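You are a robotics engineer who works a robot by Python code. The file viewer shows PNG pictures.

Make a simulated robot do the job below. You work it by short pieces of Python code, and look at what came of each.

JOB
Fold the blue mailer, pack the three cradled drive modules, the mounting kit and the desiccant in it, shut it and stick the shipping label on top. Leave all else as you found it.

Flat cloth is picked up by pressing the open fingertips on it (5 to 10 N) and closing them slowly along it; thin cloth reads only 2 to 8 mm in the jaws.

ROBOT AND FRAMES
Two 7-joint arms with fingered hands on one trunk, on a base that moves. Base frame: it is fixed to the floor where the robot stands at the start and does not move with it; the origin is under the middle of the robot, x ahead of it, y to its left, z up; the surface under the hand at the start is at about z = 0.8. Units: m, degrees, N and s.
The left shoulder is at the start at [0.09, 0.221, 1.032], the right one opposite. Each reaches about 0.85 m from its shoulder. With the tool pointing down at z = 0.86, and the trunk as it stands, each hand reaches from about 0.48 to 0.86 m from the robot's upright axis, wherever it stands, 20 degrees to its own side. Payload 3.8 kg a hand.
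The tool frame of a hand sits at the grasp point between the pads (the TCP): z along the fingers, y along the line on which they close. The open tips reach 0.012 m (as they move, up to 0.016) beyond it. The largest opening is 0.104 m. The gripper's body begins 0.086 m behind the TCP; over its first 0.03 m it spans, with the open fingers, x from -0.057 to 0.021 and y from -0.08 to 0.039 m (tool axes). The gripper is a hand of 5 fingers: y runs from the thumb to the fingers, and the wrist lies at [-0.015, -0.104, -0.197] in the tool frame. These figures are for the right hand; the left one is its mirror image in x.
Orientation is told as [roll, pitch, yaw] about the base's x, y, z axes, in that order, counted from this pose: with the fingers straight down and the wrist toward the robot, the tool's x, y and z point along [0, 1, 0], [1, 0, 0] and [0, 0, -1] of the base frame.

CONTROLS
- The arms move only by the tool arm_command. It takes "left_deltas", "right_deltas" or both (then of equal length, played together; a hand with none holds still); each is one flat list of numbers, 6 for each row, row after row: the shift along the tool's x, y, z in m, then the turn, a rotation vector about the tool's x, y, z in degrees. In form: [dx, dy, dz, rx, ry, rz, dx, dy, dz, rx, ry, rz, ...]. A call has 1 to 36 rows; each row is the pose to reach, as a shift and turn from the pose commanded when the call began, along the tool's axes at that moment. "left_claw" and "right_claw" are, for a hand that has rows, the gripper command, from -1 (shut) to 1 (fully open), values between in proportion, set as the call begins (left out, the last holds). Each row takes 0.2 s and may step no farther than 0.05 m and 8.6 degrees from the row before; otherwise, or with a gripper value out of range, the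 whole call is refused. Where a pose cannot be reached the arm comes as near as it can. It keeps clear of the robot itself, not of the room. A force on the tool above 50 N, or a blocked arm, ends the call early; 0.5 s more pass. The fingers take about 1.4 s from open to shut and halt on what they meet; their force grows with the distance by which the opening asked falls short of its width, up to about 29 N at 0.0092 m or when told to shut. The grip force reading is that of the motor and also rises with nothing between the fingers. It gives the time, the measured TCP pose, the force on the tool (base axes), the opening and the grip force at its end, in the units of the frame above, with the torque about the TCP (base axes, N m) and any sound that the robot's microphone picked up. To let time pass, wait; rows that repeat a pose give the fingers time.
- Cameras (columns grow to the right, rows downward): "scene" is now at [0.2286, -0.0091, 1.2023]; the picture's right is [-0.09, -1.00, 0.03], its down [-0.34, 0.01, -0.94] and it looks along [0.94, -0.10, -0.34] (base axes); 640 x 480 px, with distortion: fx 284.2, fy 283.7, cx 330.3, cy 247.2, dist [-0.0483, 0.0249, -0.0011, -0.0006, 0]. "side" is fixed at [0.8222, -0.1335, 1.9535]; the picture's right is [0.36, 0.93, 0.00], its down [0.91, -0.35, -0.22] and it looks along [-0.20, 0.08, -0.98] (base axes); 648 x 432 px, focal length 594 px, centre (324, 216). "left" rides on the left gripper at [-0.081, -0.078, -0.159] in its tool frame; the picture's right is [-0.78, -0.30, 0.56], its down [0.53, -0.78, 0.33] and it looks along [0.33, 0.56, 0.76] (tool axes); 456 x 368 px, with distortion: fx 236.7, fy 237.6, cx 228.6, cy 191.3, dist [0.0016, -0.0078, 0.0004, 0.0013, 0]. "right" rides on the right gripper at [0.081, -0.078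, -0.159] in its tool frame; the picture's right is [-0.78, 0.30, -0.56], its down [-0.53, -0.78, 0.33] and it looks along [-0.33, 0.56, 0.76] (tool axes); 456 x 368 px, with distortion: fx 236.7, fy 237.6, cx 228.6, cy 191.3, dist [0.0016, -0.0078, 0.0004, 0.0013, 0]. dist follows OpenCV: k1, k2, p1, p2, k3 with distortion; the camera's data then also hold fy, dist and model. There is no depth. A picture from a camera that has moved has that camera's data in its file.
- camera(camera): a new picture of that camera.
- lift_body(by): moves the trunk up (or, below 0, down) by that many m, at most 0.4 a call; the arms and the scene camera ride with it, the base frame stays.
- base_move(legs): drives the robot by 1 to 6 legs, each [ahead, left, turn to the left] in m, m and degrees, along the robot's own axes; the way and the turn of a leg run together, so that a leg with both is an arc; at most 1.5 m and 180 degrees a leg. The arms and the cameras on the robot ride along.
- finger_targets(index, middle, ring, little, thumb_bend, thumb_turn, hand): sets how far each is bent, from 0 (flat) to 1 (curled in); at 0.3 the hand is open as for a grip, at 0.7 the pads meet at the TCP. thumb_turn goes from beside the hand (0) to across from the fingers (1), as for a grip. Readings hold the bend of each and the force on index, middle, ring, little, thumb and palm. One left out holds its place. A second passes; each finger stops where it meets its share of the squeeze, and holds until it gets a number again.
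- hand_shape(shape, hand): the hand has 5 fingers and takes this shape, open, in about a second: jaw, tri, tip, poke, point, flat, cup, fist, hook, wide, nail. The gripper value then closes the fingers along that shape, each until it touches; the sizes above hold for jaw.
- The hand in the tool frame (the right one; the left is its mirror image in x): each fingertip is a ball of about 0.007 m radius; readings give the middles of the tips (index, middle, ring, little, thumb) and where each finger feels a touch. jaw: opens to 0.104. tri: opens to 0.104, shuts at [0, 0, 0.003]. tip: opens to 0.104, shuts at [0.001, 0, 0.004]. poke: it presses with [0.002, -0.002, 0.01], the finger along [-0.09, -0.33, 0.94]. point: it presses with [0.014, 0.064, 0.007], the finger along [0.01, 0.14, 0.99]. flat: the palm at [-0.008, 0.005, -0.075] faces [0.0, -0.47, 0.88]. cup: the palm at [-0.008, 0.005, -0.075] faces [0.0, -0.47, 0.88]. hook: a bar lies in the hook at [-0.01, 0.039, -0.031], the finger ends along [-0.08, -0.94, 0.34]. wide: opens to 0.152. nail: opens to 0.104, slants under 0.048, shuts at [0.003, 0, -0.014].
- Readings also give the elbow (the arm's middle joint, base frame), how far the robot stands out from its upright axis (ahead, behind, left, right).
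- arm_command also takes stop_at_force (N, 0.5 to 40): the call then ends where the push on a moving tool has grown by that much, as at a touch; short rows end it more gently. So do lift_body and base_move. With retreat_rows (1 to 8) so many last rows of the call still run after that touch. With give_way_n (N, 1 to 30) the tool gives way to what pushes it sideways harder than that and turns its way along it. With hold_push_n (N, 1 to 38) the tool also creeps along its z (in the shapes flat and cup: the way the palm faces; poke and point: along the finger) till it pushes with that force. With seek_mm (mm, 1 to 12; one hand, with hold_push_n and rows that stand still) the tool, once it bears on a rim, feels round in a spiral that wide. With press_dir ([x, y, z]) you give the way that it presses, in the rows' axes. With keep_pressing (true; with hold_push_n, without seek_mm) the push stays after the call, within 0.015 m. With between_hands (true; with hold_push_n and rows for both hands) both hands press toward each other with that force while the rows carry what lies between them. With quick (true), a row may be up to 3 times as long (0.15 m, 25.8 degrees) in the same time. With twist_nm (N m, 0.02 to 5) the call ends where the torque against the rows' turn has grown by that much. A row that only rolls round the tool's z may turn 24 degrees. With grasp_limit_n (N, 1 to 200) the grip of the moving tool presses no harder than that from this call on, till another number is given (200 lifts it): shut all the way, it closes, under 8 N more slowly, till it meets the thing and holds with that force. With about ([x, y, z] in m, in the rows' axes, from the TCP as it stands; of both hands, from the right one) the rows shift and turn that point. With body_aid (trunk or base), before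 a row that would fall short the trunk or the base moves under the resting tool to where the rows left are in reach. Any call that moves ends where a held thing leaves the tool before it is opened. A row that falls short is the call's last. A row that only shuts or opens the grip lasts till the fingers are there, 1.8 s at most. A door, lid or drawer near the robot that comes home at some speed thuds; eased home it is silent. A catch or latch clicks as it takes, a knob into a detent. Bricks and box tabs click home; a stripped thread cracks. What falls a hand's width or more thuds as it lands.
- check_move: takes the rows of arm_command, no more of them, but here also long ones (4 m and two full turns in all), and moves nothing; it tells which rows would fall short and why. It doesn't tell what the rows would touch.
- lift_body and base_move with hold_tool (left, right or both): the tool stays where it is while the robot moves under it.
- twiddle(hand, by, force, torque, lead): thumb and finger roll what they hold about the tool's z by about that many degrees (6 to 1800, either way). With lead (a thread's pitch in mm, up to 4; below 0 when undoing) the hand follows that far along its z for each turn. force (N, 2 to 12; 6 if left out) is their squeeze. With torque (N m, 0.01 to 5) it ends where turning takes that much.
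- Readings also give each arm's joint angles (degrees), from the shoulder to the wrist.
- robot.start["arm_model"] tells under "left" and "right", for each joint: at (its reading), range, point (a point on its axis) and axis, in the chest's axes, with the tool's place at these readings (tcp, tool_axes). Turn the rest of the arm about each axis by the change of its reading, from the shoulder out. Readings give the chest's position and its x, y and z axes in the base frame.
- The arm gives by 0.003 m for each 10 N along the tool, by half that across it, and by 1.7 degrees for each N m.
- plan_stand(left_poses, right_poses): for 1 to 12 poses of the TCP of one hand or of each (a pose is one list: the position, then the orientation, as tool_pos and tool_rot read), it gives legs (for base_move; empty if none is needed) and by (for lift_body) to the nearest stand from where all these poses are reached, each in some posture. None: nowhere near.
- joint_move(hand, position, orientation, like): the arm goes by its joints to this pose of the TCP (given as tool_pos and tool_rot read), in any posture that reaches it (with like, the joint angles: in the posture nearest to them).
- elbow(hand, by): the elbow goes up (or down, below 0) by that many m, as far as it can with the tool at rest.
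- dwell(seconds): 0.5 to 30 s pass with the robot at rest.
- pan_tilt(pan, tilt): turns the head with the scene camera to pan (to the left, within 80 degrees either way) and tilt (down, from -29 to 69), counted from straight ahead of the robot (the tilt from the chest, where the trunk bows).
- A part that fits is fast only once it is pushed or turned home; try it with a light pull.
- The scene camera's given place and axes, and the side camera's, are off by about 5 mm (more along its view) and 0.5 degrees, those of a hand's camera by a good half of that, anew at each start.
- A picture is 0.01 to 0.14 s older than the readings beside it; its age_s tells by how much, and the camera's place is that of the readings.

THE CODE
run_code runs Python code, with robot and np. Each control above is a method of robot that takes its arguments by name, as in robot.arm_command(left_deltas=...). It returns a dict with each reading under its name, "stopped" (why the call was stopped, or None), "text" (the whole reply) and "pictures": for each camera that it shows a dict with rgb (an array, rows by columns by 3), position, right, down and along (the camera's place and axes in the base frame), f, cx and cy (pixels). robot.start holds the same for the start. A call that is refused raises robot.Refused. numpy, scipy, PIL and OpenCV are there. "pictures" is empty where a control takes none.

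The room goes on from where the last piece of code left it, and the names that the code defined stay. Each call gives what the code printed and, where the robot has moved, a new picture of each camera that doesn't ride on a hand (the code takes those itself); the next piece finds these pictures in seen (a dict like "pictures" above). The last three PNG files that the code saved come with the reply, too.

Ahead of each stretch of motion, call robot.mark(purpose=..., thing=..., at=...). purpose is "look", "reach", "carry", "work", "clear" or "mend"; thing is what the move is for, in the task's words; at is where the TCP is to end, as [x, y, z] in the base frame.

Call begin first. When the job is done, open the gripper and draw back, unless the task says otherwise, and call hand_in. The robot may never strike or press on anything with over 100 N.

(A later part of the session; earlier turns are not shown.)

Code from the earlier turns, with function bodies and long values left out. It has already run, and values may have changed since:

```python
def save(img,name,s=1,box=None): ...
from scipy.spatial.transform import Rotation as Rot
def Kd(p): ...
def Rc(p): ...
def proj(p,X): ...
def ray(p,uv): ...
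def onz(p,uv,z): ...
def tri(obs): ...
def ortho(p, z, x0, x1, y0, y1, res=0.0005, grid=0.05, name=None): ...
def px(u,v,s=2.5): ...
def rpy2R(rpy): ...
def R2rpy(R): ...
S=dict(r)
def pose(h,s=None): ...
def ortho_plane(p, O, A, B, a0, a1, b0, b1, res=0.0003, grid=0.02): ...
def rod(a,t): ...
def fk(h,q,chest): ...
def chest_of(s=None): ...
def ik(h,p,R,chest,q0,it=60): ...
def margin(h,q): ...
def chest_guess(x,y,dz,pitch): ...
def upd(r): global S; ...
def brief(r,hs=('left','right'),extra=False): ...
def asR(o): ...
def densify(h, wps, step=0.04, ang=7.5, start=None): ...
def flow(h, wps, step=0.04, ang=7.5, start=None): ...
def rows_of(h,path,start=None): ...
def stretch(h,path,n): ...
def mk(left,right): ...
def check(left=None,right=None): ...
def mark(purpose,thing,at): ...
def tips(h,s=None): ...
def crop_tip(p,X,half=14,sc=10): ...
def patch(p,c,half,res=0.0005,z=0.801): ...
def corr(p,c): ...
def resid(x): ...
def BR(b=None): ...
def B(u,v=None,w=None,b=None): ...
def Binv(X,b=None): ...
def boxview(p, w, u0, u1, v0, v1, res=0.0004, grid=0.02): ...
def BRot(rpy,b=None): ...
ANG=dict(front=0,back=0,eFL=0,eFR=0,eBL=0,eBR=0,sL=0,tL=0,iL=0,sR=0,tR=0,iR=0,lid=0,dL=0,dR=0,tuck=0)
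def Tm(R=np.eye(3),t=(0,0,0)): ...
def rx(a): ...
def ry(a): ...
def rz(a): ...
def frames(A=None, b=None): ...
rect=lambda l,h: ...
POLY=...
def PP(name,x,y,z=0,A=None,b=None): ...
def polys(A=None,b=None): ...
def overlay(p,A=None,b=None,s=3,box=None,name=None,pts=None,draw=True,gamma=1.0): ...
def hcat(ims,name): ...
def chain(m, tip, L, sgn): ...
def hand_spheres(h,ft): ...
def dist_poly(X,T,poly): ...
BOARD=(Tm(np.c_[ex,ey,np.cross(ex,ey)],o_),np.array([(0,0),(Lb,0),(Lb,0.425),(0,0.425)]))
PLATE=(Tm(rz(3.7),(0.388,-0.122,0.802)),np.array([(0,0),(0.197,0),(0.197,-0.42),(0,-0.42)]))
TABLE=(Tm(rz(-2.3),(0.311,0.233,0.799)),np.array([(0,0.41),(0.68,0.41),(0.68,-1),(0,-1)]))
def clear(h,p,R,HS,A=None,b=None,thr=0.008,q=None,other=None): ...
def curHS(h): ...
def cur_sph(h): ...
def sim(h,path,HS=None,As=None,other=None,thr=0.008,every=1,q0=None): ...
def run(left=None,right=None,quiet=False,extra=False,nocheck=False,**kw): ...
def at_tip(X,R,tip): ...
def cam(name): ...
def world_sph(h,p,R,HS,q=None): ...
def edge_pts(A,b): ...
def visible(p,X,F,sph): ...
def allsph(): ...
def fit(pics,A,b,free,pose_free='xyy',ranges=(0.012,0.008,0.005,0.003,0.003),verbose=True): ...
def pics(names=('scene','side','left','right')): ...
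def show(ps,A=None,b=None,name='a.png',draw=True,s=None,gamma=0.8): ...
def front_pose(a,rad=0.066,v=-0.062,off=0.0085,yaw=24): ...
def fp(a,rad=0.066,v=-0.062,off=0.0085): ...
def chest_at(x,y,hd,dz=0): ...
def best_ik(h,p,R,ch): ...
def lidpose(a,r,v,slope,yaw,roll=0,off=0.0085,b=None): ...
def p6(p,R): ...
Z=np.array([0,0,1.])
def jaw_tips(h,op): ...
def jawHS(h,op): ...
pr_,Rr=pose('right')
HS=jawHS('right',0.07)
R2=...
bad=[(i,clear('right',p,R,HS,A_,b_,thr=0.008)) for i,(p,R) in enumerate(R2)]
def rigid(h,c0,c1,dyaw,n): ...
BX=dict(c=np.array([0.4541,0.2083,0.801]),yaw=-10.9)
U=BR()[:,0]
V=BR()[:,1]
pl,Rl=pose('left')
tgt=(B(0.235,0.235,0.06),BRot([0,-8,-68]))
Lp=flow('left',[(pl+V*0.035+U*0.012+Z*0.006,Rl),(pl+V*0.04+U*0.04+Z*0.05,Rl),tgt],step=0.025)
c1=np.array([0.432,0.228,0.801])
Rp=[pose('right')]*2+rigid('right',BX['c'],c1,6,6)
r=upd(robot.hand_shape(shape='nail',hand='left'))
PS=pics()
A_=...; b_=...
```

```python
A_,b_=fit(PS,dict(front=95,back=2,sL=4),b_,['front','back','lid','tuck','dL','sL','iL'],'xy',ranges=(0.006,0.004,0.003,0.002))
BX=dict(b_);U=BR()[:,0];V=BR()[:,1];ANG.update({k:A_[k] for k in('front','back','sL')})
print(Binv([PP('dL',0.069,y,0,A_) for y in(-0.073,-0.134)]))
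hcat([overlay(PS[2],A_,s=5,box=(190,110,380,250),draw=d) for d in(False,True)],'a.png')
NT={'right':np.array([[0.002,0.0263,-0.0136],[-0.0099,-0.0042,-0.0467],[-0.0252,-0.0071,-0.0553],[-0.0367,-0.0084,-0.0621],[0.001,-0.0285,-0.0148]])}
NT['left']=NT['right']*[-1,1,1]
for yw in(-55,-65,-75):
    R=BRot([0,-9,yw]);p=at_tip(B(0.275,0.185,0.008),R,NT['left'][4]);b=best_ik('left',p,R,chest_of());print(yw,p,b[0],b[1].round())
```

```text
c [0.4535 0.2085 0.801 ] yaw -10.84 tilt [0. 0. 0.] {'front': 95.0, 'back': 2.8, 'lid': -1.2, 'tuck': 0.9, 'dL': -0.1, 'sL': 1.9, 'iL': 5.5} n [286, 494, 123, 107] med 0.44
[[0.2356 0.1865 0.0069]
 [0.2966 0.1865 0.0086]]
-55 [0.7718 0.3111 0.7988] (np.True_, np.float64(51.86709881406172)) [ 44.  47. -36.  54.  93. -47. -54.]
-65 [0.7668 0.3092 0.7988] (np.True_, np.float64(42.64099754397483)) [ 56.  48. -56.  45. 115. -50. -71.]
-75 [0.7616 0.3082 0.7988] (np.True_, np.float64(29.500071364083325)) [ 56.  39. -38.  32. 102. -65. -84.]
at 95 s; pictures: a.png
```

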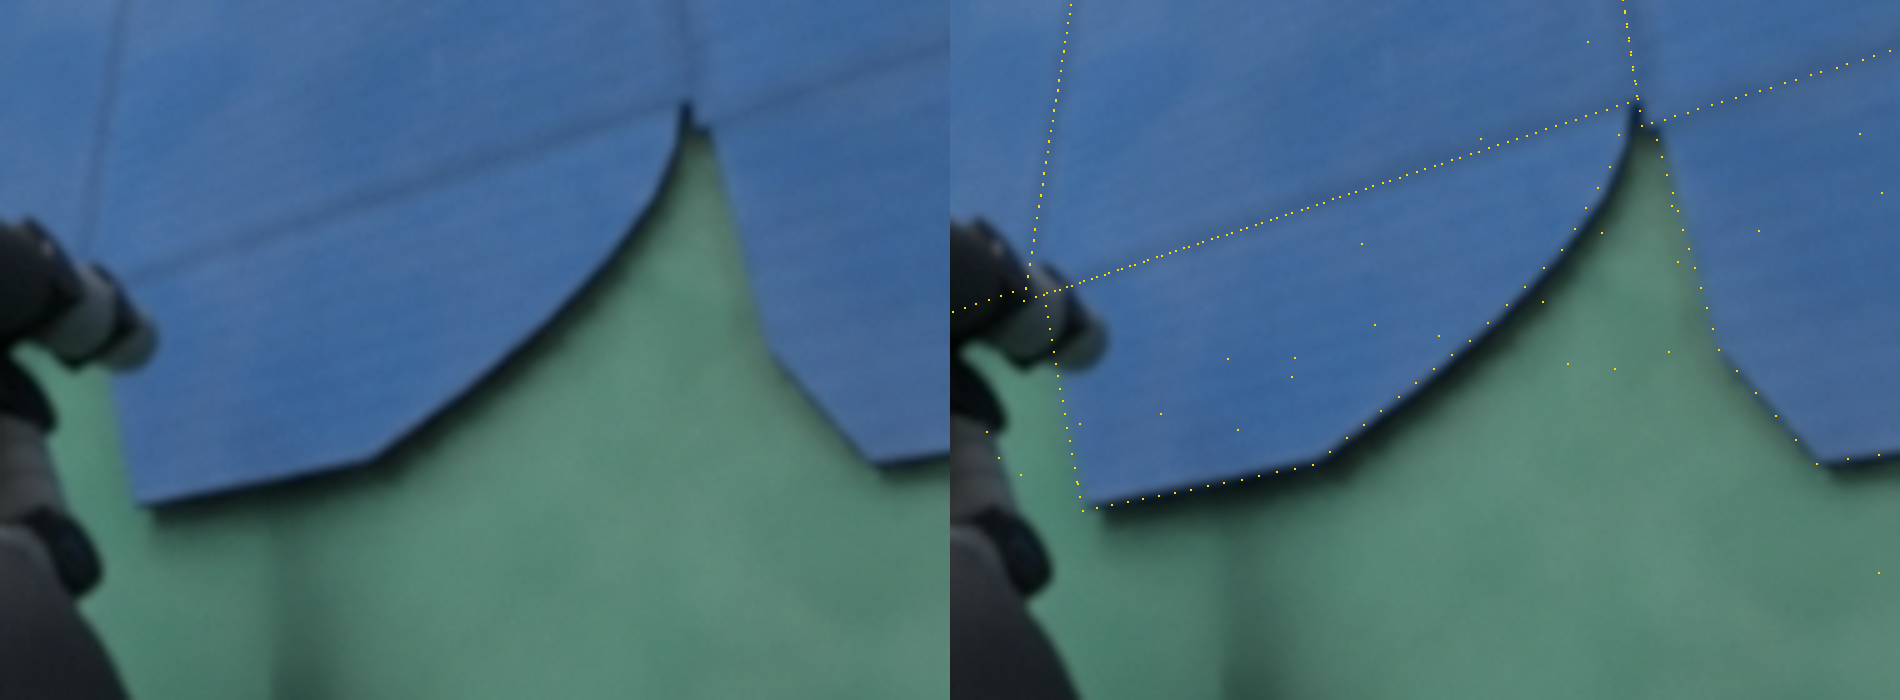

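```python
FIST={h:NT[h].copy() for h in NT}
FIST['right'][0]=[0.006,-0.002,-0.046];FIST['left'][0]=[-0.006,-0.002,-0.046]
HSf=hand_spheres('left',FIST['left']);THL=FIST['left'][4]
def lid_state(a):
    m=np.interp(a,[3,38,60,90],[0,1,0.8,0.68]);return dict(back=a,lid=-1+22*m,dL=16*m)
def mind(h,p,R,HS,A,skip=(),q=None,b=None,only=None):
    X,r,t=world_sph(h,p,R,HS,q);m=~np.isin(t,skip);F=frames(A,b)
    D={**{k:(F[k],POLY[k]) for k in POLY},'table':TABLE,'board':BOARD}
    return min((dist_poly(X[m],T,pl)-r[m]).min() for k,(T,pl) in D.items() if only is None or k in only)
for a in(12,30,50,70,85):
    A=lid_state(a);X=PP('dL',0.060,-0.112,-0.0085,A);res=[]
    for rho in(0,15,30,45,60):
      for yw in(-70,-85,-100,-115,-130):
        for pt in(-10,-25,-40,-55):
            R=BR()@ry(-rho)@rpy2R([0,pt,yw]);p=at_tip(X,R,THL)
            d=mind('left',p,R,HSf,A,skip=('thumb3','thumb2'),only=('dL','lid','tuck','table','eBL','back'))
            if d>0.012:
                q,e=ik('left',p,R,chest_of(),[45,50,-45,60,110,-55,-75],it=40)
                if e<1e-3 and margin('left',q).min()>15: res.append((rho,yw,pt,round(d*1000),round(margin('left',q).min())))
    print(a,Binv(X).round(3),res)
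```

```text
12 [0.269 0.178 0.045] [(15, -70, -40, 13, 24), (15, -70, -55, 14, 15), (30, -70, -40, 14, 22), (30, -85, -40, 13, 30)]
30 [0.227 0.178 0.124] [(30, -130, -25, 12, 24), (45, -70, -40, 13, 15), (45, -85, -40, 14, 19), (45, -85, -55, 12, 17), (45, -100, -25, 12, 35), (45, -100, -40, 15, 28), (45, -100, -55, 13, 23), (45, -115, -25, 12, 45), (45, -115, -40, 15, 34), (45, -130, -40, 14, 22), (60, -70, -25, 13, 24), (60, -85, -40, 14, 17), (60, -100, -40, 13, 21), (60, -100, -55, 14, 16), (60, -115, -55, 14, 20), (60, -130, -55, 13, 16)]
50 [0.169 0.178 0.168] [(60, -115, -25, 13, 24), (60, -115, -40, 13, 23), (60, -130, -25, 13, 38), (60, -130, -40, 15, 37), (60, -130, -55, 13, 24)]
70 [0.115 0.178 0.187] []
85 [0.069 0.178 0.189] []
at 95 s; pictures: none, as the robot has not moved
```

```python
def LR(rho,yw,pt): return BR()@ry(-rho)@rpy2R([0,pt,yw])
R_s=LR(0,-70,-12)
p_pre=at_tip(B(0.270,0.206,0.022),R_s,THL)
Lp=flow('left',[(p_pre,R_s)],step=0.015)
pr_,Rr=pose('right')
Rp=flow('right',[(pr_+Z*0.008+U*0.008,Rr),(B(-0.002,0.04,0.024),BRot([0,0,62])),(B(0.0,0.038,0.017),BRot([0,0,62]))],step=0.012)
sim('left',Lp,hand_spheres('left',NT['left']),As=A_,thr=0.006);sim('right',Rp,As=A_,thr=0.002)
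mark('reach','blue mailer lid (dust flap edge)',p_pre)
r=run(Lp,Rp,left_claw=-0.25,extra=True)
r=run(right=[pose('right')]*4,hold_push_n=22,keep_pressing=True)
r=upd(robot.finger_targets(hand='left',index=0.95));brief(r,['left'],True)
PS=pics();print(S['left_fingertips'],S['right_contact_force'])
A_,b_=fit(PS,A_,b_,['front','back','lid','dL'],'xy',ranges=(0.006,0.004,0.003,0.002))
hcat([overlay(PS[2],A_,b_,s=2,box=(0,0,456,368),pts=tips('left')),overlay(PS[0],A_,b_,s=4,box=(100,130,300,300))],'a.png')
```

```text
5 [0.282 0.177 0.013] e0 j4:42 
5 [0.    0.038 0.017] e0 j2:31 
t 97.1 stopped: None
  > left joints allow a turn about the tool's z of: [10.0, -30.0]
  > right joints allow a turn about the tool's z of: [100.0, -70.0]
  left [0.7627, 0.3286, 0.8184] [0.1, -12.3, -80.8] F [0.0, 0.8, -0.3] T [0.02, 0.01, -0.03] op 0.0398 g 0.0 ff [0.0, 0.0, 0.1, 0.0, 0.1, 0.0] q [48.3, 46.9, -35.2, 45.3, 105.9, -60.4, -76.9]
    bend [0.65, 0.93, 0.95, 0.96, 0.43, 1.0] tips [[-0.0017, 0.0263, -0.0133], [0.009, -0.0043, -0.0464], [0.0249, -0.0063, -0.0548], [0.0353, -0.0077, -0.0619], [-0.001, -0.0265, -0.015]]
  right [0.4588, 0.2463, 0.8142] [0.6, 0.0, 51.4] F [-0.3, 1.2, 2.9] T [0.08, -0.09, 0.05] op 0.07 g 0.0 ff [0.0, 2.5, 0.0, 0.0, 0.1, 0.0] q [52.8, 7.9, -71.7, 83.9, 61.0, -59.5, -22.3]
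    bend [0.43, 0.43, 0.43, 0.44, 0.43, 0.99] tips [[0.0061, 0.0423, 0.0036], [-0.0106, 0.0423, 0.0036], [-0.0279, 0.0429, -0.0005], [-0.0417, 0.043, -0.013], [0.0, -0.0426, 0.0028]]
t 98.4 stopped: None
  > right joints allow a turn about the tool's z of: [100.0, -70.0]
  right [0.4609, 0.2486, 0.8143] [0.3, -0.5, 51.4] F [-1.9, 0.1, 21.7] T [0.01, -0.09, 0.04] op 0.0685 g 0.1 ff [0.7, 11.8, 0.0, 0.0, 9.4, 0.0] q [52.6, 7.5, -71.7, 83.2, 60.9, -58.9, -22.8]
t 100.4 stopped: None
  left [0.7642, 0.3289, 0.8187] [0.4, -12.2, -80.8] F [-0.5, 0.2, 0.4] T [-0.01, 0.02, 0.02] op 0.0225 g 0.1 ff [0.0, 0.1, 0.0, 0.0, 0.0, 0.0] q [48.9, 46.3, -35.2, 43.9, 105.7, -60.6, -77.7]
    bend [0.95, 0.93, 0.95, 0.96, 0.43, 1.0] tips [[-0.0052, -0.0116, -0.0491], [0.009, -0.0043, -0.0464], [0.0249, -0.0063, -0.0548], [0.0353, -0.0077, -0.0619], [-0.0005, -0.0276, -0.0148]]
[[-0.0052, -0.0116, -0.0491], [0.009, -0.0043, -0.0464], [0.0249, -0.0063, -0.0548], [0.0353, -0.0077, -0.0619], [-0.0005, -0.0276, -0.0148]] [-5.9, -1.9, 23.1]
c [0.4531 0.2084 0.801 ] yaw -10.82 tilt [0. 0. 0.] {'front': 94.7, 'back': 2.8, 'lid': -0.9, 'dL': 0.5} n [302, 514, 73, 170] med 0.46
at 100 s; pictures: scene, side, a.png
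```

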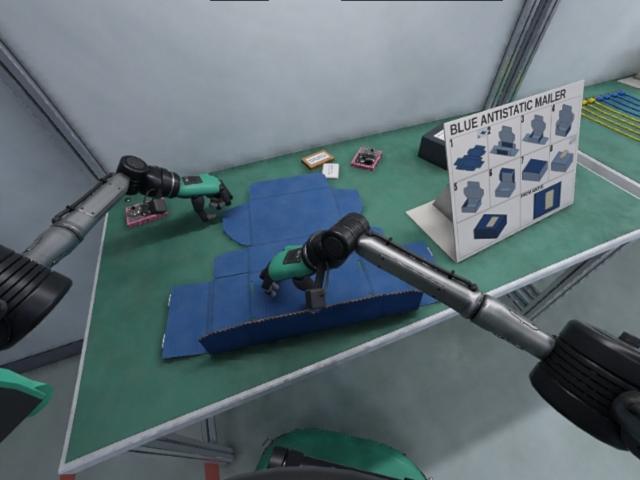

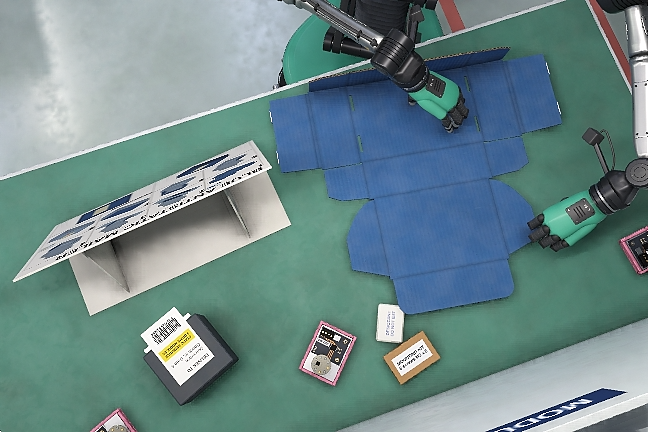

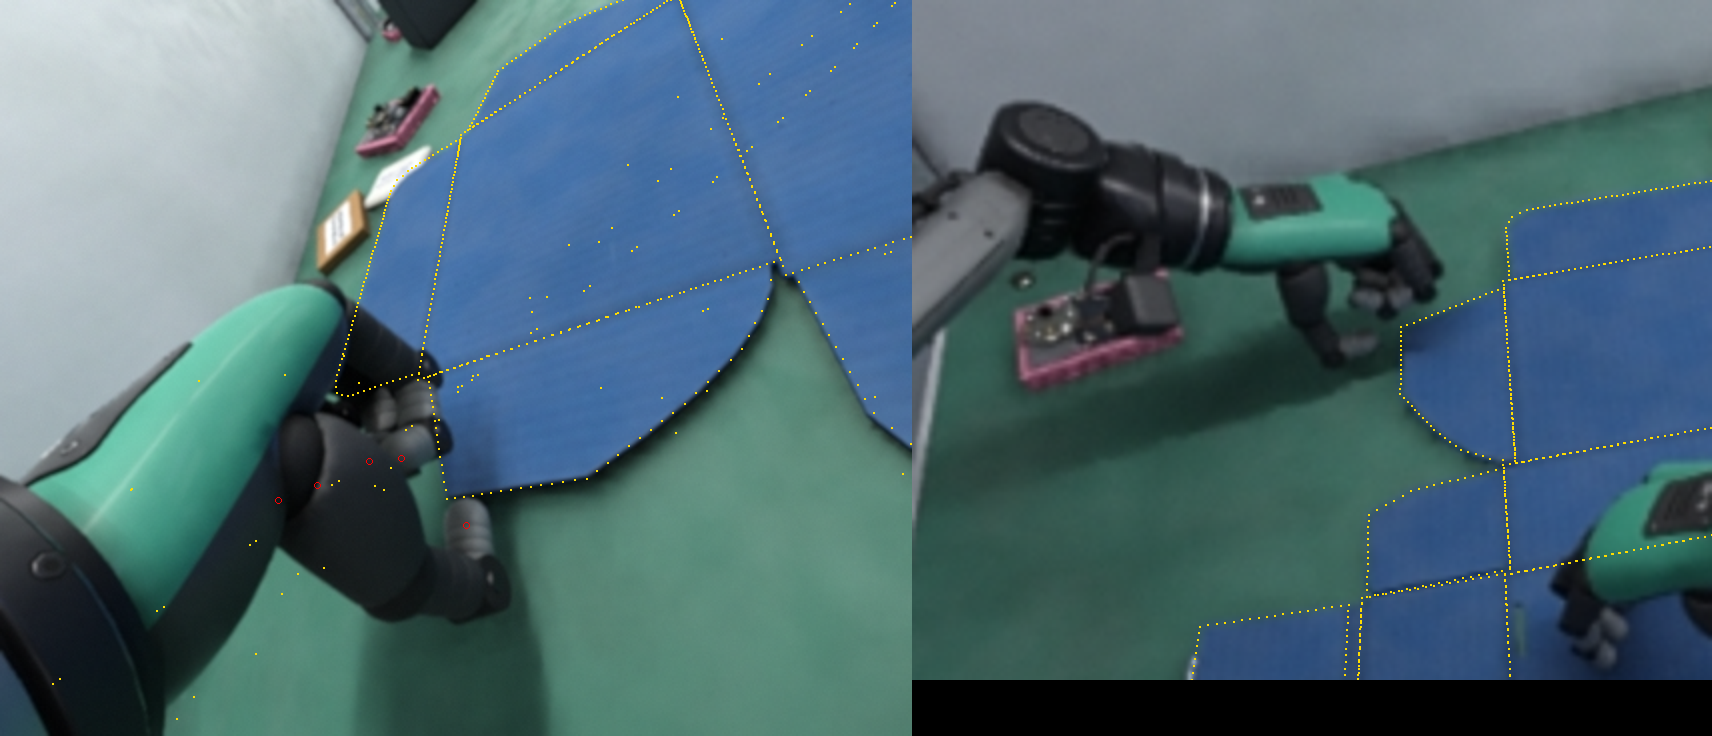

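```python
BX=dict(b_);THL=np.array(S['left_fingertips'][4])
def down_in_tool(h): return [float(x) for x in pose(h)[1].T@np.array([0,0,-1.])]
pl,Rl=pose('left')
mark('work','blue mailer lid (thumb under the edge)',at_tip(B(0.275,0.178,0.008),Rl,THL))
r=run(left=densify('left',[(pl-Z*0.02,Rl)],step=0.004),stop_at_force=2.5)
print(Binv(tips('left')[4]))
pl,Rl=pose('left');t=Binv(tips('left')[4])
r=run(left=densify('left',[(pl+U*(0.275-t[0])+V*(0.178-t[1]),Rl)],step=0.005),hold_push_n=2,press_dir=down_in_tool('left'))
print(Binv(tips('left')[4]))
PS=pics()
A_,b_=fit(PS,{**A_,'dL':5,'back':4},b_,['back','lid','dL'],'xy',ranges=(0.008,0.006,0.004,0.003,0.002))
hcat([overlay(PS[2],A_,b_,s=2,box=(0,0,456,368),draw=False),overlay(PS[0],A_,b_,s=4,box=(100,130,300,300))],'a.png')
```

```text
t 101.8 stopped: None
  > left joints allow a turn about the tool's z of: [10.0, -30.0]
  left [0.764, 0.3282, 0.7995] [0.4, -12.3, -80.9] F [-0.6, 0.9, 1.0] T [0.1, 0.02, 0.02] op 0.0227 g 1.3 ff [0.1, 0.0, 0.0, 0.1, 1.9, 0.0] q [49.7, 43.5, -34.8, 38.5, 105.5, -60.6, -81.5]
[0.272  0.2041 0.0071]
t 103.5 stopped: None
  > left joints allow a turn about the tool's z of: [10.0, -30.0]
  left [0.7632, 0.3051, 0.7998] [0.3, -12.3, -80.9] F [1.2, 4.8, 2.5] T [0.03, 0.0, -0.04] op 0.0231 g 2.9 ff [0.0, 0.1, 0.0, 0.0, 6.2, 0.0] q [51.1, 41.3, -35.7, 38.4, 103.6, -59.3, -79.5]
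[0.2765 0.1821 0.0078]
c [0.452  0.2094 0.801 ] yaw -12.94 tilt [0. 0. 0.] {'back': 2.5, 'lid': -0.9, 'dL': 0.8} n [298, 522, 63, 153] med 0.46
at 103 s; pictures: scene, side, a.png
```

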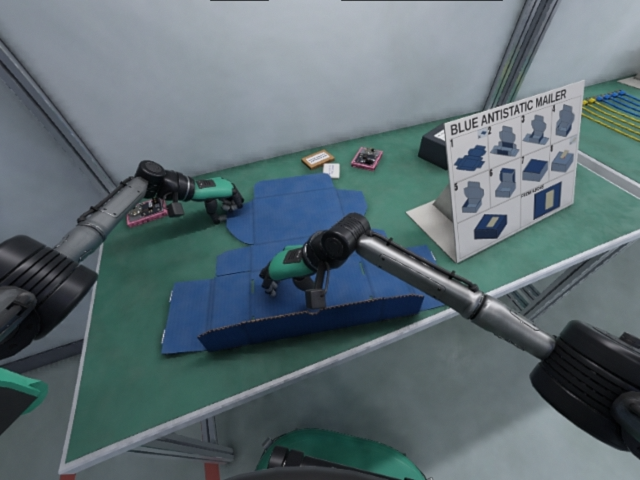

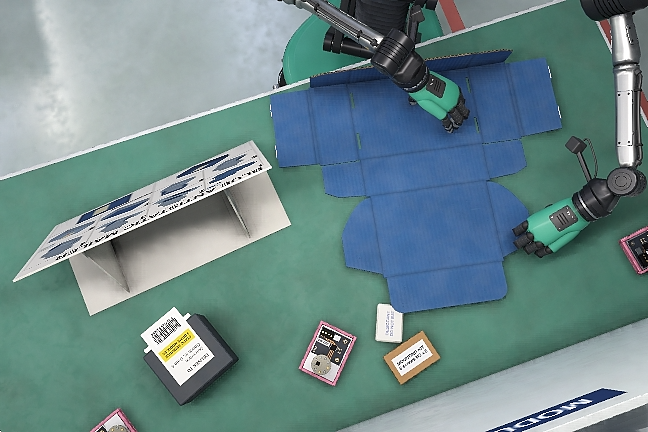

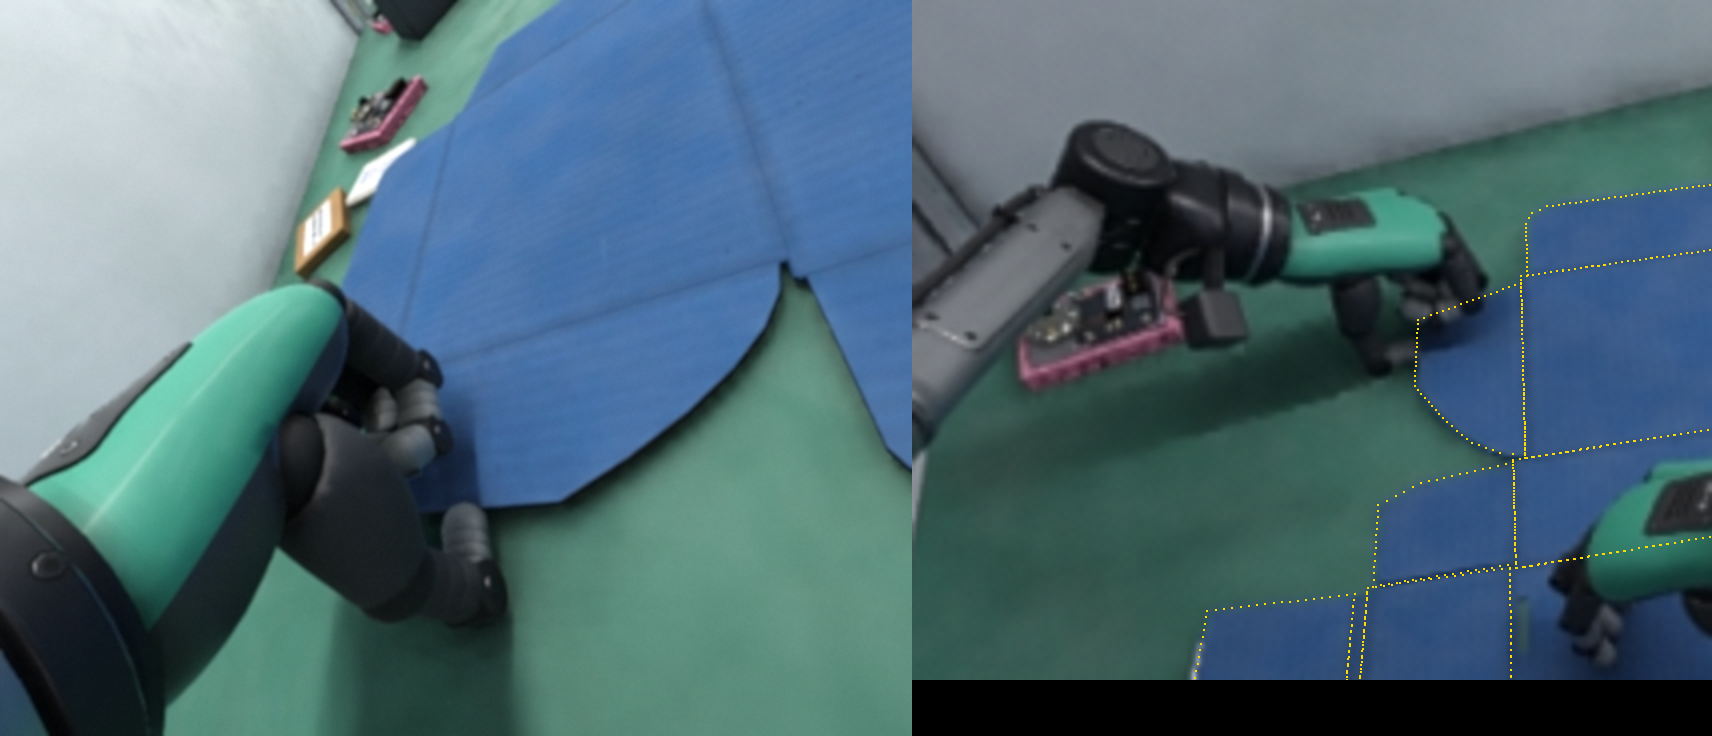

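```python
BX=dict(b_);U=BR()[:,0];V=BR()[:,1]
pl,Rl=pose('left');THL=np.array(S['left_fingertips'][4]);X0=tips('left')[4]
path=[]
for t in np.arange(1,7)/6:
    R=Rot.from_rotvec(-U*np.radians(36*t)).as_matrix()@Rl
    path.append((at_tip(X0+Z*0.019*t,R,THL),R))
print(R2rpy(BR().T@path[-1][1]))
HSf=curHS('left')
sim('left',path,As=dict(back=6,lid=1,dL=3),thr=0.004)
mark('work','blue mailer lid (thumb under the edge)',path[-1][0])
r=run(left=path+[path[-1]]*5,hold_push_n=3,press_dir=[float(x) for x in Rl.T@(-V)])
print(Binv(tips('left')[4]))
PS=pics()
A_,b_=fit(PS,{**A_,'dL':4,'back':7,'lid':1},b_,['back','lid','dL'],'xy',ranges=(0.012,0.008,0.006,0.004,0.003,0.002))
print(Binv(tips('left')[4],b_),Binv(PP('dL',0.069,-0.11,0,A_,b_),b_))
hcat([overlay(PS[2],A_,b_,s=2,box=(0,0,456,368),draw=False),overlay(PS[0],A_,b_,s=4,box=(100,130,300,300))],'a.png')
```

```text
[-17.8102 -44.8034 -58.8886]
0 [0.282 0.162 0.005] e0 j4:30 index2-dL:-1 index3-dL:-1 middle2-dL:-3 middle3-dL:-3 ring2-dL:1 ring3-dL:1
1 [0.282 0.162 0.011] e0 j4:22 middle2-dL:2 middle3-dL:2
2 [0.282 0.162 0.018] e3 j4:9 thumb3-dL:2
3 [0.282 0.162 0.024] e10 j4:15 thumb3-dL:-0
4 [0.282 0.162 0.03 ] e21 j4:21 thumb3-dL:-2
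5 [0.282 0.163 0.036] e28 j4:21 thumb3-dL:-3
Traceback (most recent call last):
  File "code47", line 12, in <module>
    r=run(left=path+[path[-1]]*5,hold_push_n=3,press_dir=[float(x) for x in Rl.T@(-V)])
  File "code13", line 119, in run
    if 'fall short' in t: raise RuntimeError(t[:500])
                          ^^^^^^^^^^^^^^^^^^^^^^^^^^^
RuntimeError: left hand would fall short: row 4, 5, 6, 7, 8, 9, 10, 11 (row 4: the arm is stretched; short by 0.005 m and 6.0 degrees; the last pose is in reach with the trunk moved by -0.15 m; with body_aid the robot looks for a place from which the rows are in reach)
left fingertips at the last pose, as now bent (base frame): [[0.758, 0.346, 0.862], [0.773, 0.341, 0.863], [0.788, 0.35, 0.863], [0.799, 0.356, 0.863], [0.756, 0.332, 0.826]]
at 103 s; pictures: scene, side
```

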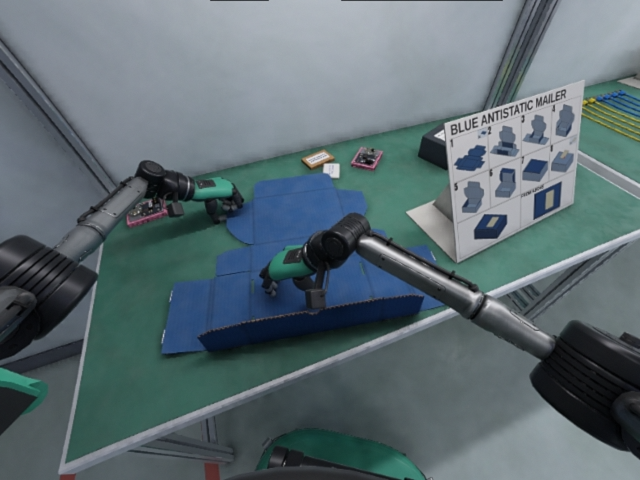

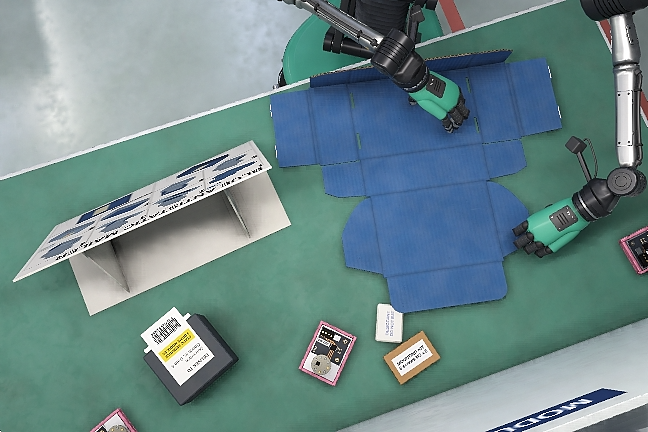

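```python
print(R2rpy(BR().T@Rl))
path=[]
for t in np.arange(1,7)/6:
    R=LR(12*t,-68+6*t,-12.3-36*t)
    path.append((at_tip(X0+Z*0.02*t,R,THL),R))
sim('left',path,As=dict(back=6,lid=1,dL=3),thr=0.002)
mark('work','blue mailer lid (thumb under the edge)',path[-1][0])
r=run(left=path+[path[-1]]*5,hold_push_n=3,press_dir=[float(x) for x in Rl.T@(-V)])
print(Binv(tips('left')[4]))
PS=pics()
A_,b_=fit(PS,{**A_,'dL':4,'back':7,'lid':1},b_,['back','lid','dL'],'xy',ranges=(0.012,0.008,0.006,0.004,0.003,0.002))
print(Binv(tips('left')[4],b_),Binv(PP('dL',0.069,-0.11,0,A_,b_),b_))
hcat([overlay(PS[2],A_,b_,s=2,box=(0,0,456,368),draw=False),overlay(PS[0],A_,b_,s=4,box=(100,130,300,300))],'a.png')
```

```text
[  0.3    -12.3    -67.9615]
0 [0.283 0.162 0.006] e0 j4:39 index2-dL:-0 index3-dL:-0 middle2-dL:-2 middle3-dL:-2
2 [0.284 0.162 0.02 ] e0 j4:42 thumb3-dL:2
3 [0.283 0.163 0.027] e0 j5:38 thumb3-dL:-1
4 [0.283 0.164 0.034] e0 j5:33 thumb3-dL:-3
5 [0.282 0.165 0.041] e0 j5:30 thumb3-dL:-3
t 105.8 stopped: None
  > left joints allow a turn about the tool's z of: [10.0, -90.0]
  left [0.7625, 0.3071, 0.8393] [17.0, -52.5, -88.1] F [0.0, 2.3, -0.6] T [-0.01, 0.02, -0.01] op 0.0229 g 1.4 ff [0.0, 0.0, 0.0, 0.0, 3.2, 0.1] q [35.0, 34.5, -3.9, 34.4, 132.4, -68.3, -121.1]
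[0.2689 0.1907 0.0242]
c [0.4518 0.2094 0.801 ] yaw -13.05 tilt [0. 0. 0.] {'back': 4.2, 'lid': 0.6, 'dL': 9.3} n [301, 533, 148, 180] med 0.46
[0.2688 0.1913 0.0242] [0.2711 0.1856 0.0272]
at 106 s; pictures: scene, side, a.png
```

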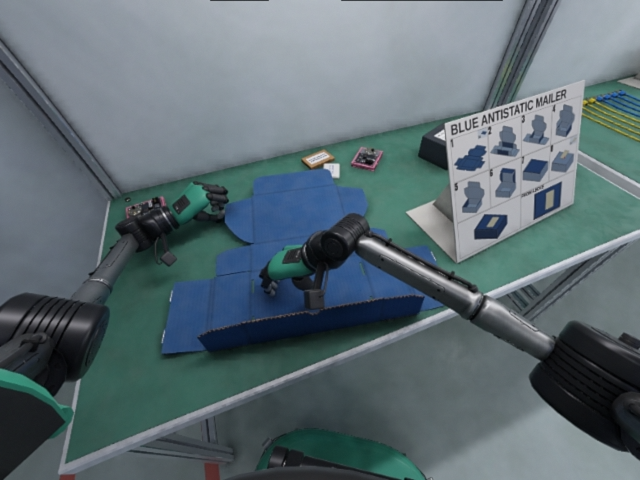

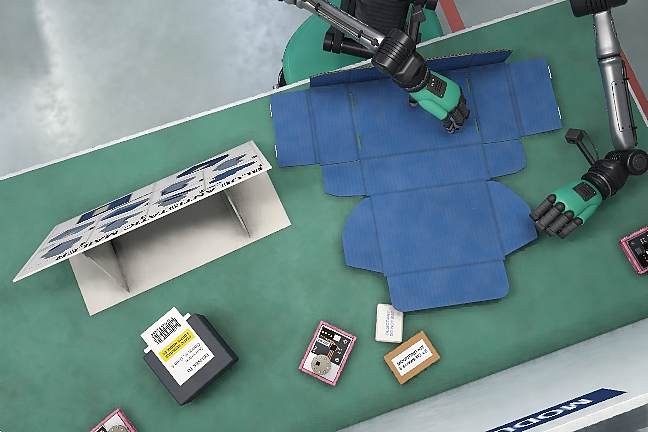

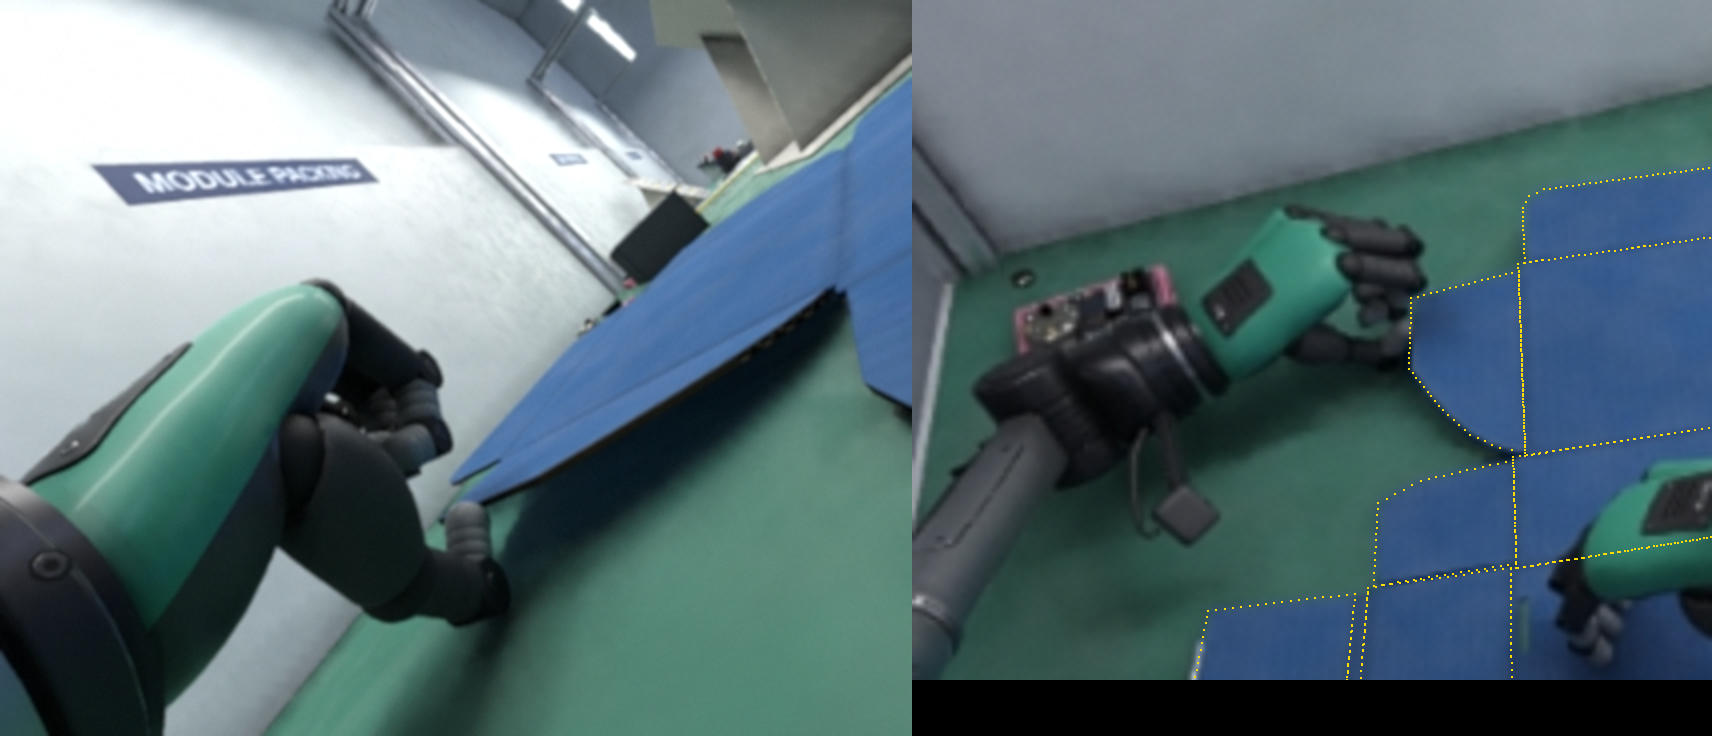

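```python
BX=dict(b_);U=BR()[:,0];V=BR()[:,1]
pl,Rl=pose('left');X0=tips('left')[4]
path=[]
for t in np.arange(1,7)/6:
    R=LR(12+2*t,-62,-48-5*t)
    path.append((at_tip(X0+Z*0.008*t-U*0.016*t,R,THL),R))
q=sim('left',path,As=A_,thr=0.002)
X,rr,tt=world_sph('left',*path[-1],HSf,q);print({k:round(float((X[:,2]-rr)[tt==k].min()),3) for k in('cam','wrist','forearm')})
mark('work','blue mailer lid (thumb under the edge)',path[-1][0])
r=run(left=path+[path[-1]]*3,hold_push_n=3.5,press_dir=[float(x) for x in Rl.T@(-V)])
PS=pics()
A_,b_=fit(PS,{**A_,'dL':14,'back':7,'lid':2},b_,['back','lid','dL'],'xy',ranges=(0.012,0.008,0.006,0.004,0.003,0.002))
print(Binv(tips('left')[4],b_),Binv(PP('dL',0.069,-0.11,0,A_,b_),b_))
hcat([overlay(PS[2],A_,b_,s=2,box=(0,0,456,368),draw=False),overlay(PS[0],A_,b_,s=4,box=(100,130,300,300))],'a.png')
```

```text
0 [0.277 0.165 0.039] e0 j5:31 thumb3-dL:-3 wrist-table:1
1 [0.274 0.165 0.041] e0 j5:30 thumb3-dL:-3 wrist-table:-1
2 [0.271 0.165 0.043] e0 j5:30 thumb3-dL:-3 wrist-table:-3
3 [0.268 0.165 0.045] e0 j5:29 thumb3-dL:-3 wrist-table:-5
4 [0.265 0.165 0.046] e0 j5:28 thumb3-dL:-2 wrist-table:-7
5 [0.262 0.165 0.048] e0 j5:28 thumb3-dL:-1 wrist-table:-9
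{'cam': 0.817, 'wrist': 0.791, 'forearm': 0.842}
t 107.8 stopped: None
  > left joints allow a turn about the tool's z of: [20.0, -100.0]
  left [0.7464, 0.3108, 0.8495] [23.9, -57.6, -94.5] F [1.4, 3.6, 0.2] T [0.04, -0.03, -0.08] op 0.0229 g 2.0 ff [0.0, 0.1, 0.0, 0.1, 3.8, 0.0] q [29.9, 33.5, 0.6, 39.0, 135.7, -71.2, -125.0]
c [0.4514 0.2093 0.801 ] yaw -13.10 tilt [0. 0. 0.] {'back': 5.3, 'lid': 1.3, 'dL': 13.9} n [320, 529, 184, 176] med 0.48
[0.2547 0.1915 0.0324] [0.2697 0.1845 0.0374]
at 108 s; pictures: scene, side, a.png
```

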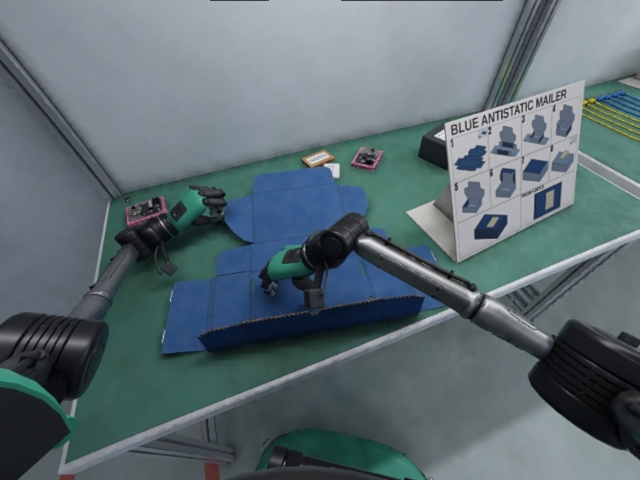

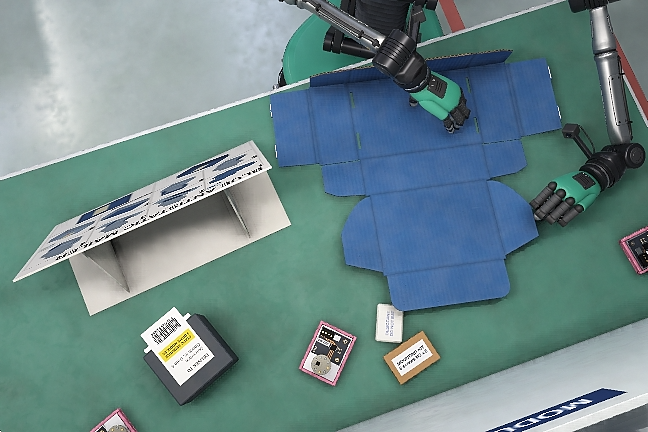

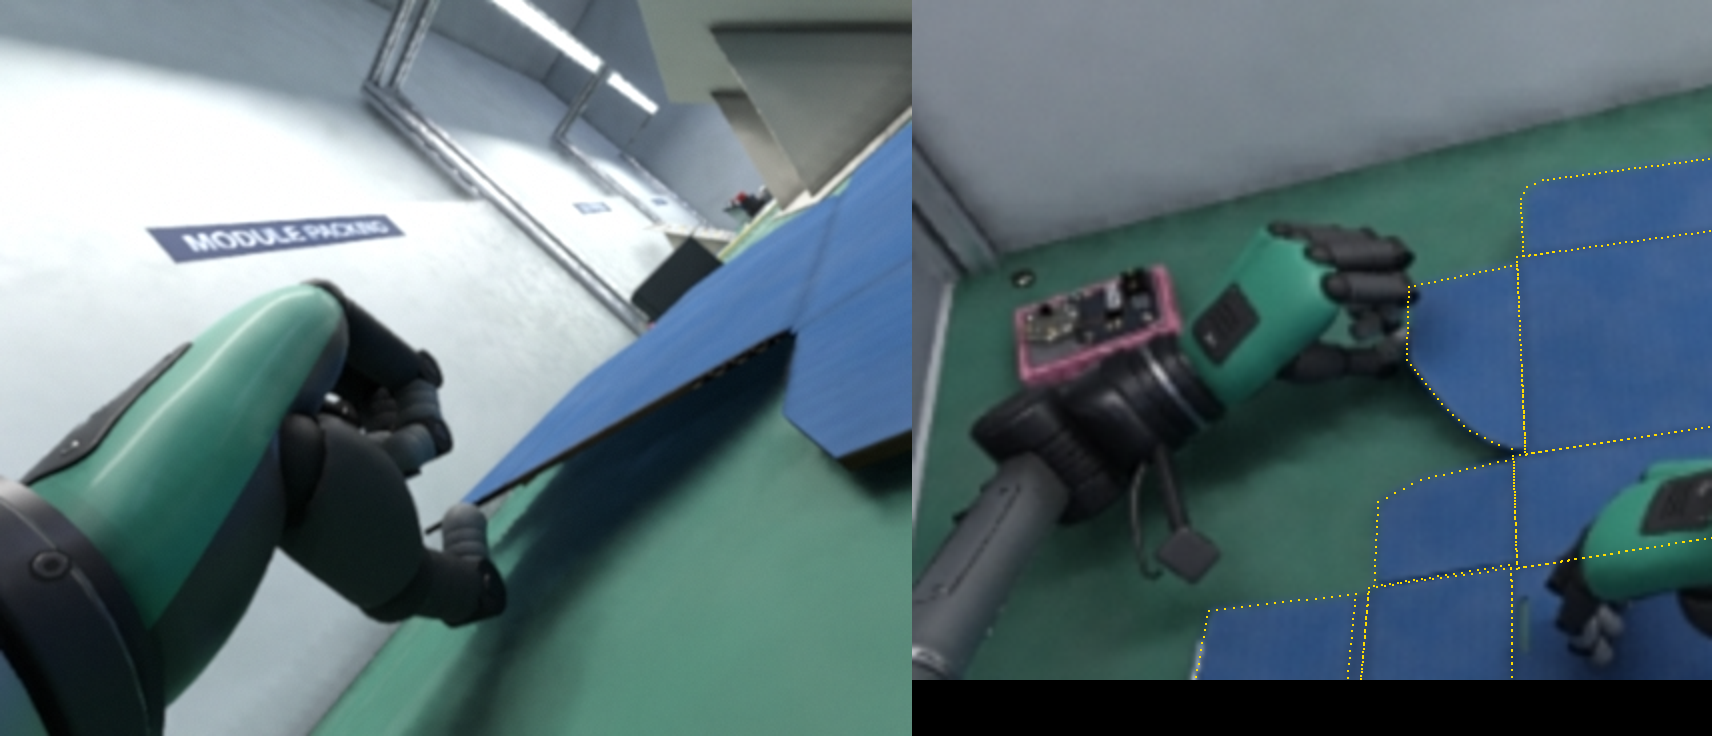

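```python
def gate(h,path,HS=None,A=None,b=None,floor=0.004,only=('table','board','plate'),skip=()):
    # refuses a path on which the model comes nearer than floor
    HS=HS or curHS(h);q=S[h+'_joint angles'];worst=(9,None)
    for i,(p,R) in enumerate(path):
        q,e=ik(h,p,R,chest_of(),q);X,r,t=world_sph(h,p,R,HS,q);m=~np.isin(t,skip)
        F=frames(A[i] if isinstance(A,list) else A,b);D={**{k:(F[k],POLY[k]) for k in POLY},'table':TABLE,'board':BOARD,'plate':PLATE}
        for k,(T,pl) in D.items():
            if only is not None and k not in only: continue
            d=dist_poly(X[m],T,pl)-r[m]-(0.012 if k=='board' else 0)
            if d.min()<worst[0]:worst=(d.min(),(i,k,t[m][d.argmin()]))
    print('gate',h,'%.0f mm'%(1000*worst[0]),worst[1]);assert worst[0]>=floor,'too near'
BX=dict(b_);U=BR()[:,0];V=BR()[:,1]
pl,Rl=pose('left');X0=Binv(tips('left')[4])
A1_=dict(back=21,lid=8,dL=24);E1=Binv(PP('dL',0.069,-0.098,0,A1_));print(E1)
X1=E1+[0,0.004,-0.006]
path=[]
for t in np.arange(1,9)/8:
    R=LR(14+10*t,-62-18*t**2,-53-12*t**2)
    path.append((at_tip(B(X0+(X1-X0)*np.array([t**1.5,t**2,t])),R,THL),R))
sim('left',path,As=A1_,thr=0.002,every=7);gate('left',path[1:],floor=0)
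```

```text
[0.2296 0.1805 0.1012]
0 [0.263 0.165 0.056] e0 j5:28 index1-dL:-6 middle1-dL:-2 wrist-table:-3
7 [0.225 0.159 0.114] e1 j4:9 thumb3-dL:-1
gate left 2 mm (0, 'table', np.str_('wrist'))
at 108 s; pictures: none, as the robot has not moved
```

```python
path=[]
for t in np.arange(1,9)/8:
    R=LR(14+14*t,-62-14*t**2,-53-9*t**2)
    path.append((at_tip(B(X0+(X1-X0)*np.array([t**1.5,t**2,t])),R,THL),R))
sim('left',path,As=A1_,thr=0.002,every=7);gate('left',path[1:],floor=0)
mark('work','blue mailer back wall and lid',path[-1][0])
r=run(left=path+[path[-1]]*2,hold_push_n=2.2,press_dir=[float(x) for x in Rl.T@(-V)]);brief(r,['right'])
PS=pics()
A_,b_=fit(PS,{**A_,**A1_},b_,['back','lid','dL'],'xy',ranges=(0.02,0.012,0.008,0.006,0.004,0.003,0.002))
print(Binv(tips('left')[4],b_),Binv(PP('dL',0.069,-0.098,0,A_,b_),b_))
hcat([overlay(PS[2],A_,b_,s=2,box=(0,0,456,368),draw=False),overlay(PS[0],A_,b_,s=3,box=(100,100,400,340))],'a.png')
```

```text
0 [0.263 0.165 0.056] e0 j5:28 index1-dL:-6 middle1-dL:-2 wrist-table:-4
7 [0.227 0.159 0.113] e0 j6:22 thumb3-dL:-1
gate left 1 mm (0, 'table', np.str_('wrist'))
t 110.1 stopped: None
  > left joints allow a turn about the tool's z of: [40.0, -130.0]
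  left [0.708, 0.316, 0.9143] [55.8, -56.6, -138.1] F [2.6, 0.1, -0.8] T [0.03, -0.01, -0.02] op 0.023 g 0.8 ff [0.1, 0.0, 0.0, 0.1, 2.1, 0.0] q [36.7, 35.5, 0.3, 34.0, 134.9, -94.1, -133.9]
t 110.1 stopped: None
  > left joints allow a turn about the tool's z of: [40.0, -130.0]
  right [0.4619, 0.2479, 0.8139] [0.0, -0.6, 51.5] F [0.2, 1.6, 23.7] T [0.01, -0.09, 0.16] op 0.0697 g 0.1 ff [0.1, 12.3, 0.0, 0.1, 10.4, 0.0] q [52.7, 7.5, -71.7, 83.3, 60.8, -58.8, -23.0]
c [0.4514 0.2095 0.801 ] yaw -13.22 tilt [0. 0. 0.] {'back': 20.4, 'lid': 6.6, 'dL': 27.2} n [323, 548, 189, 166] med 0.47
[0.2272 0.1881 0.0944] [0.2308 0.1788 0.1009]
at 110 s; pictures: scene, side, a.png
```

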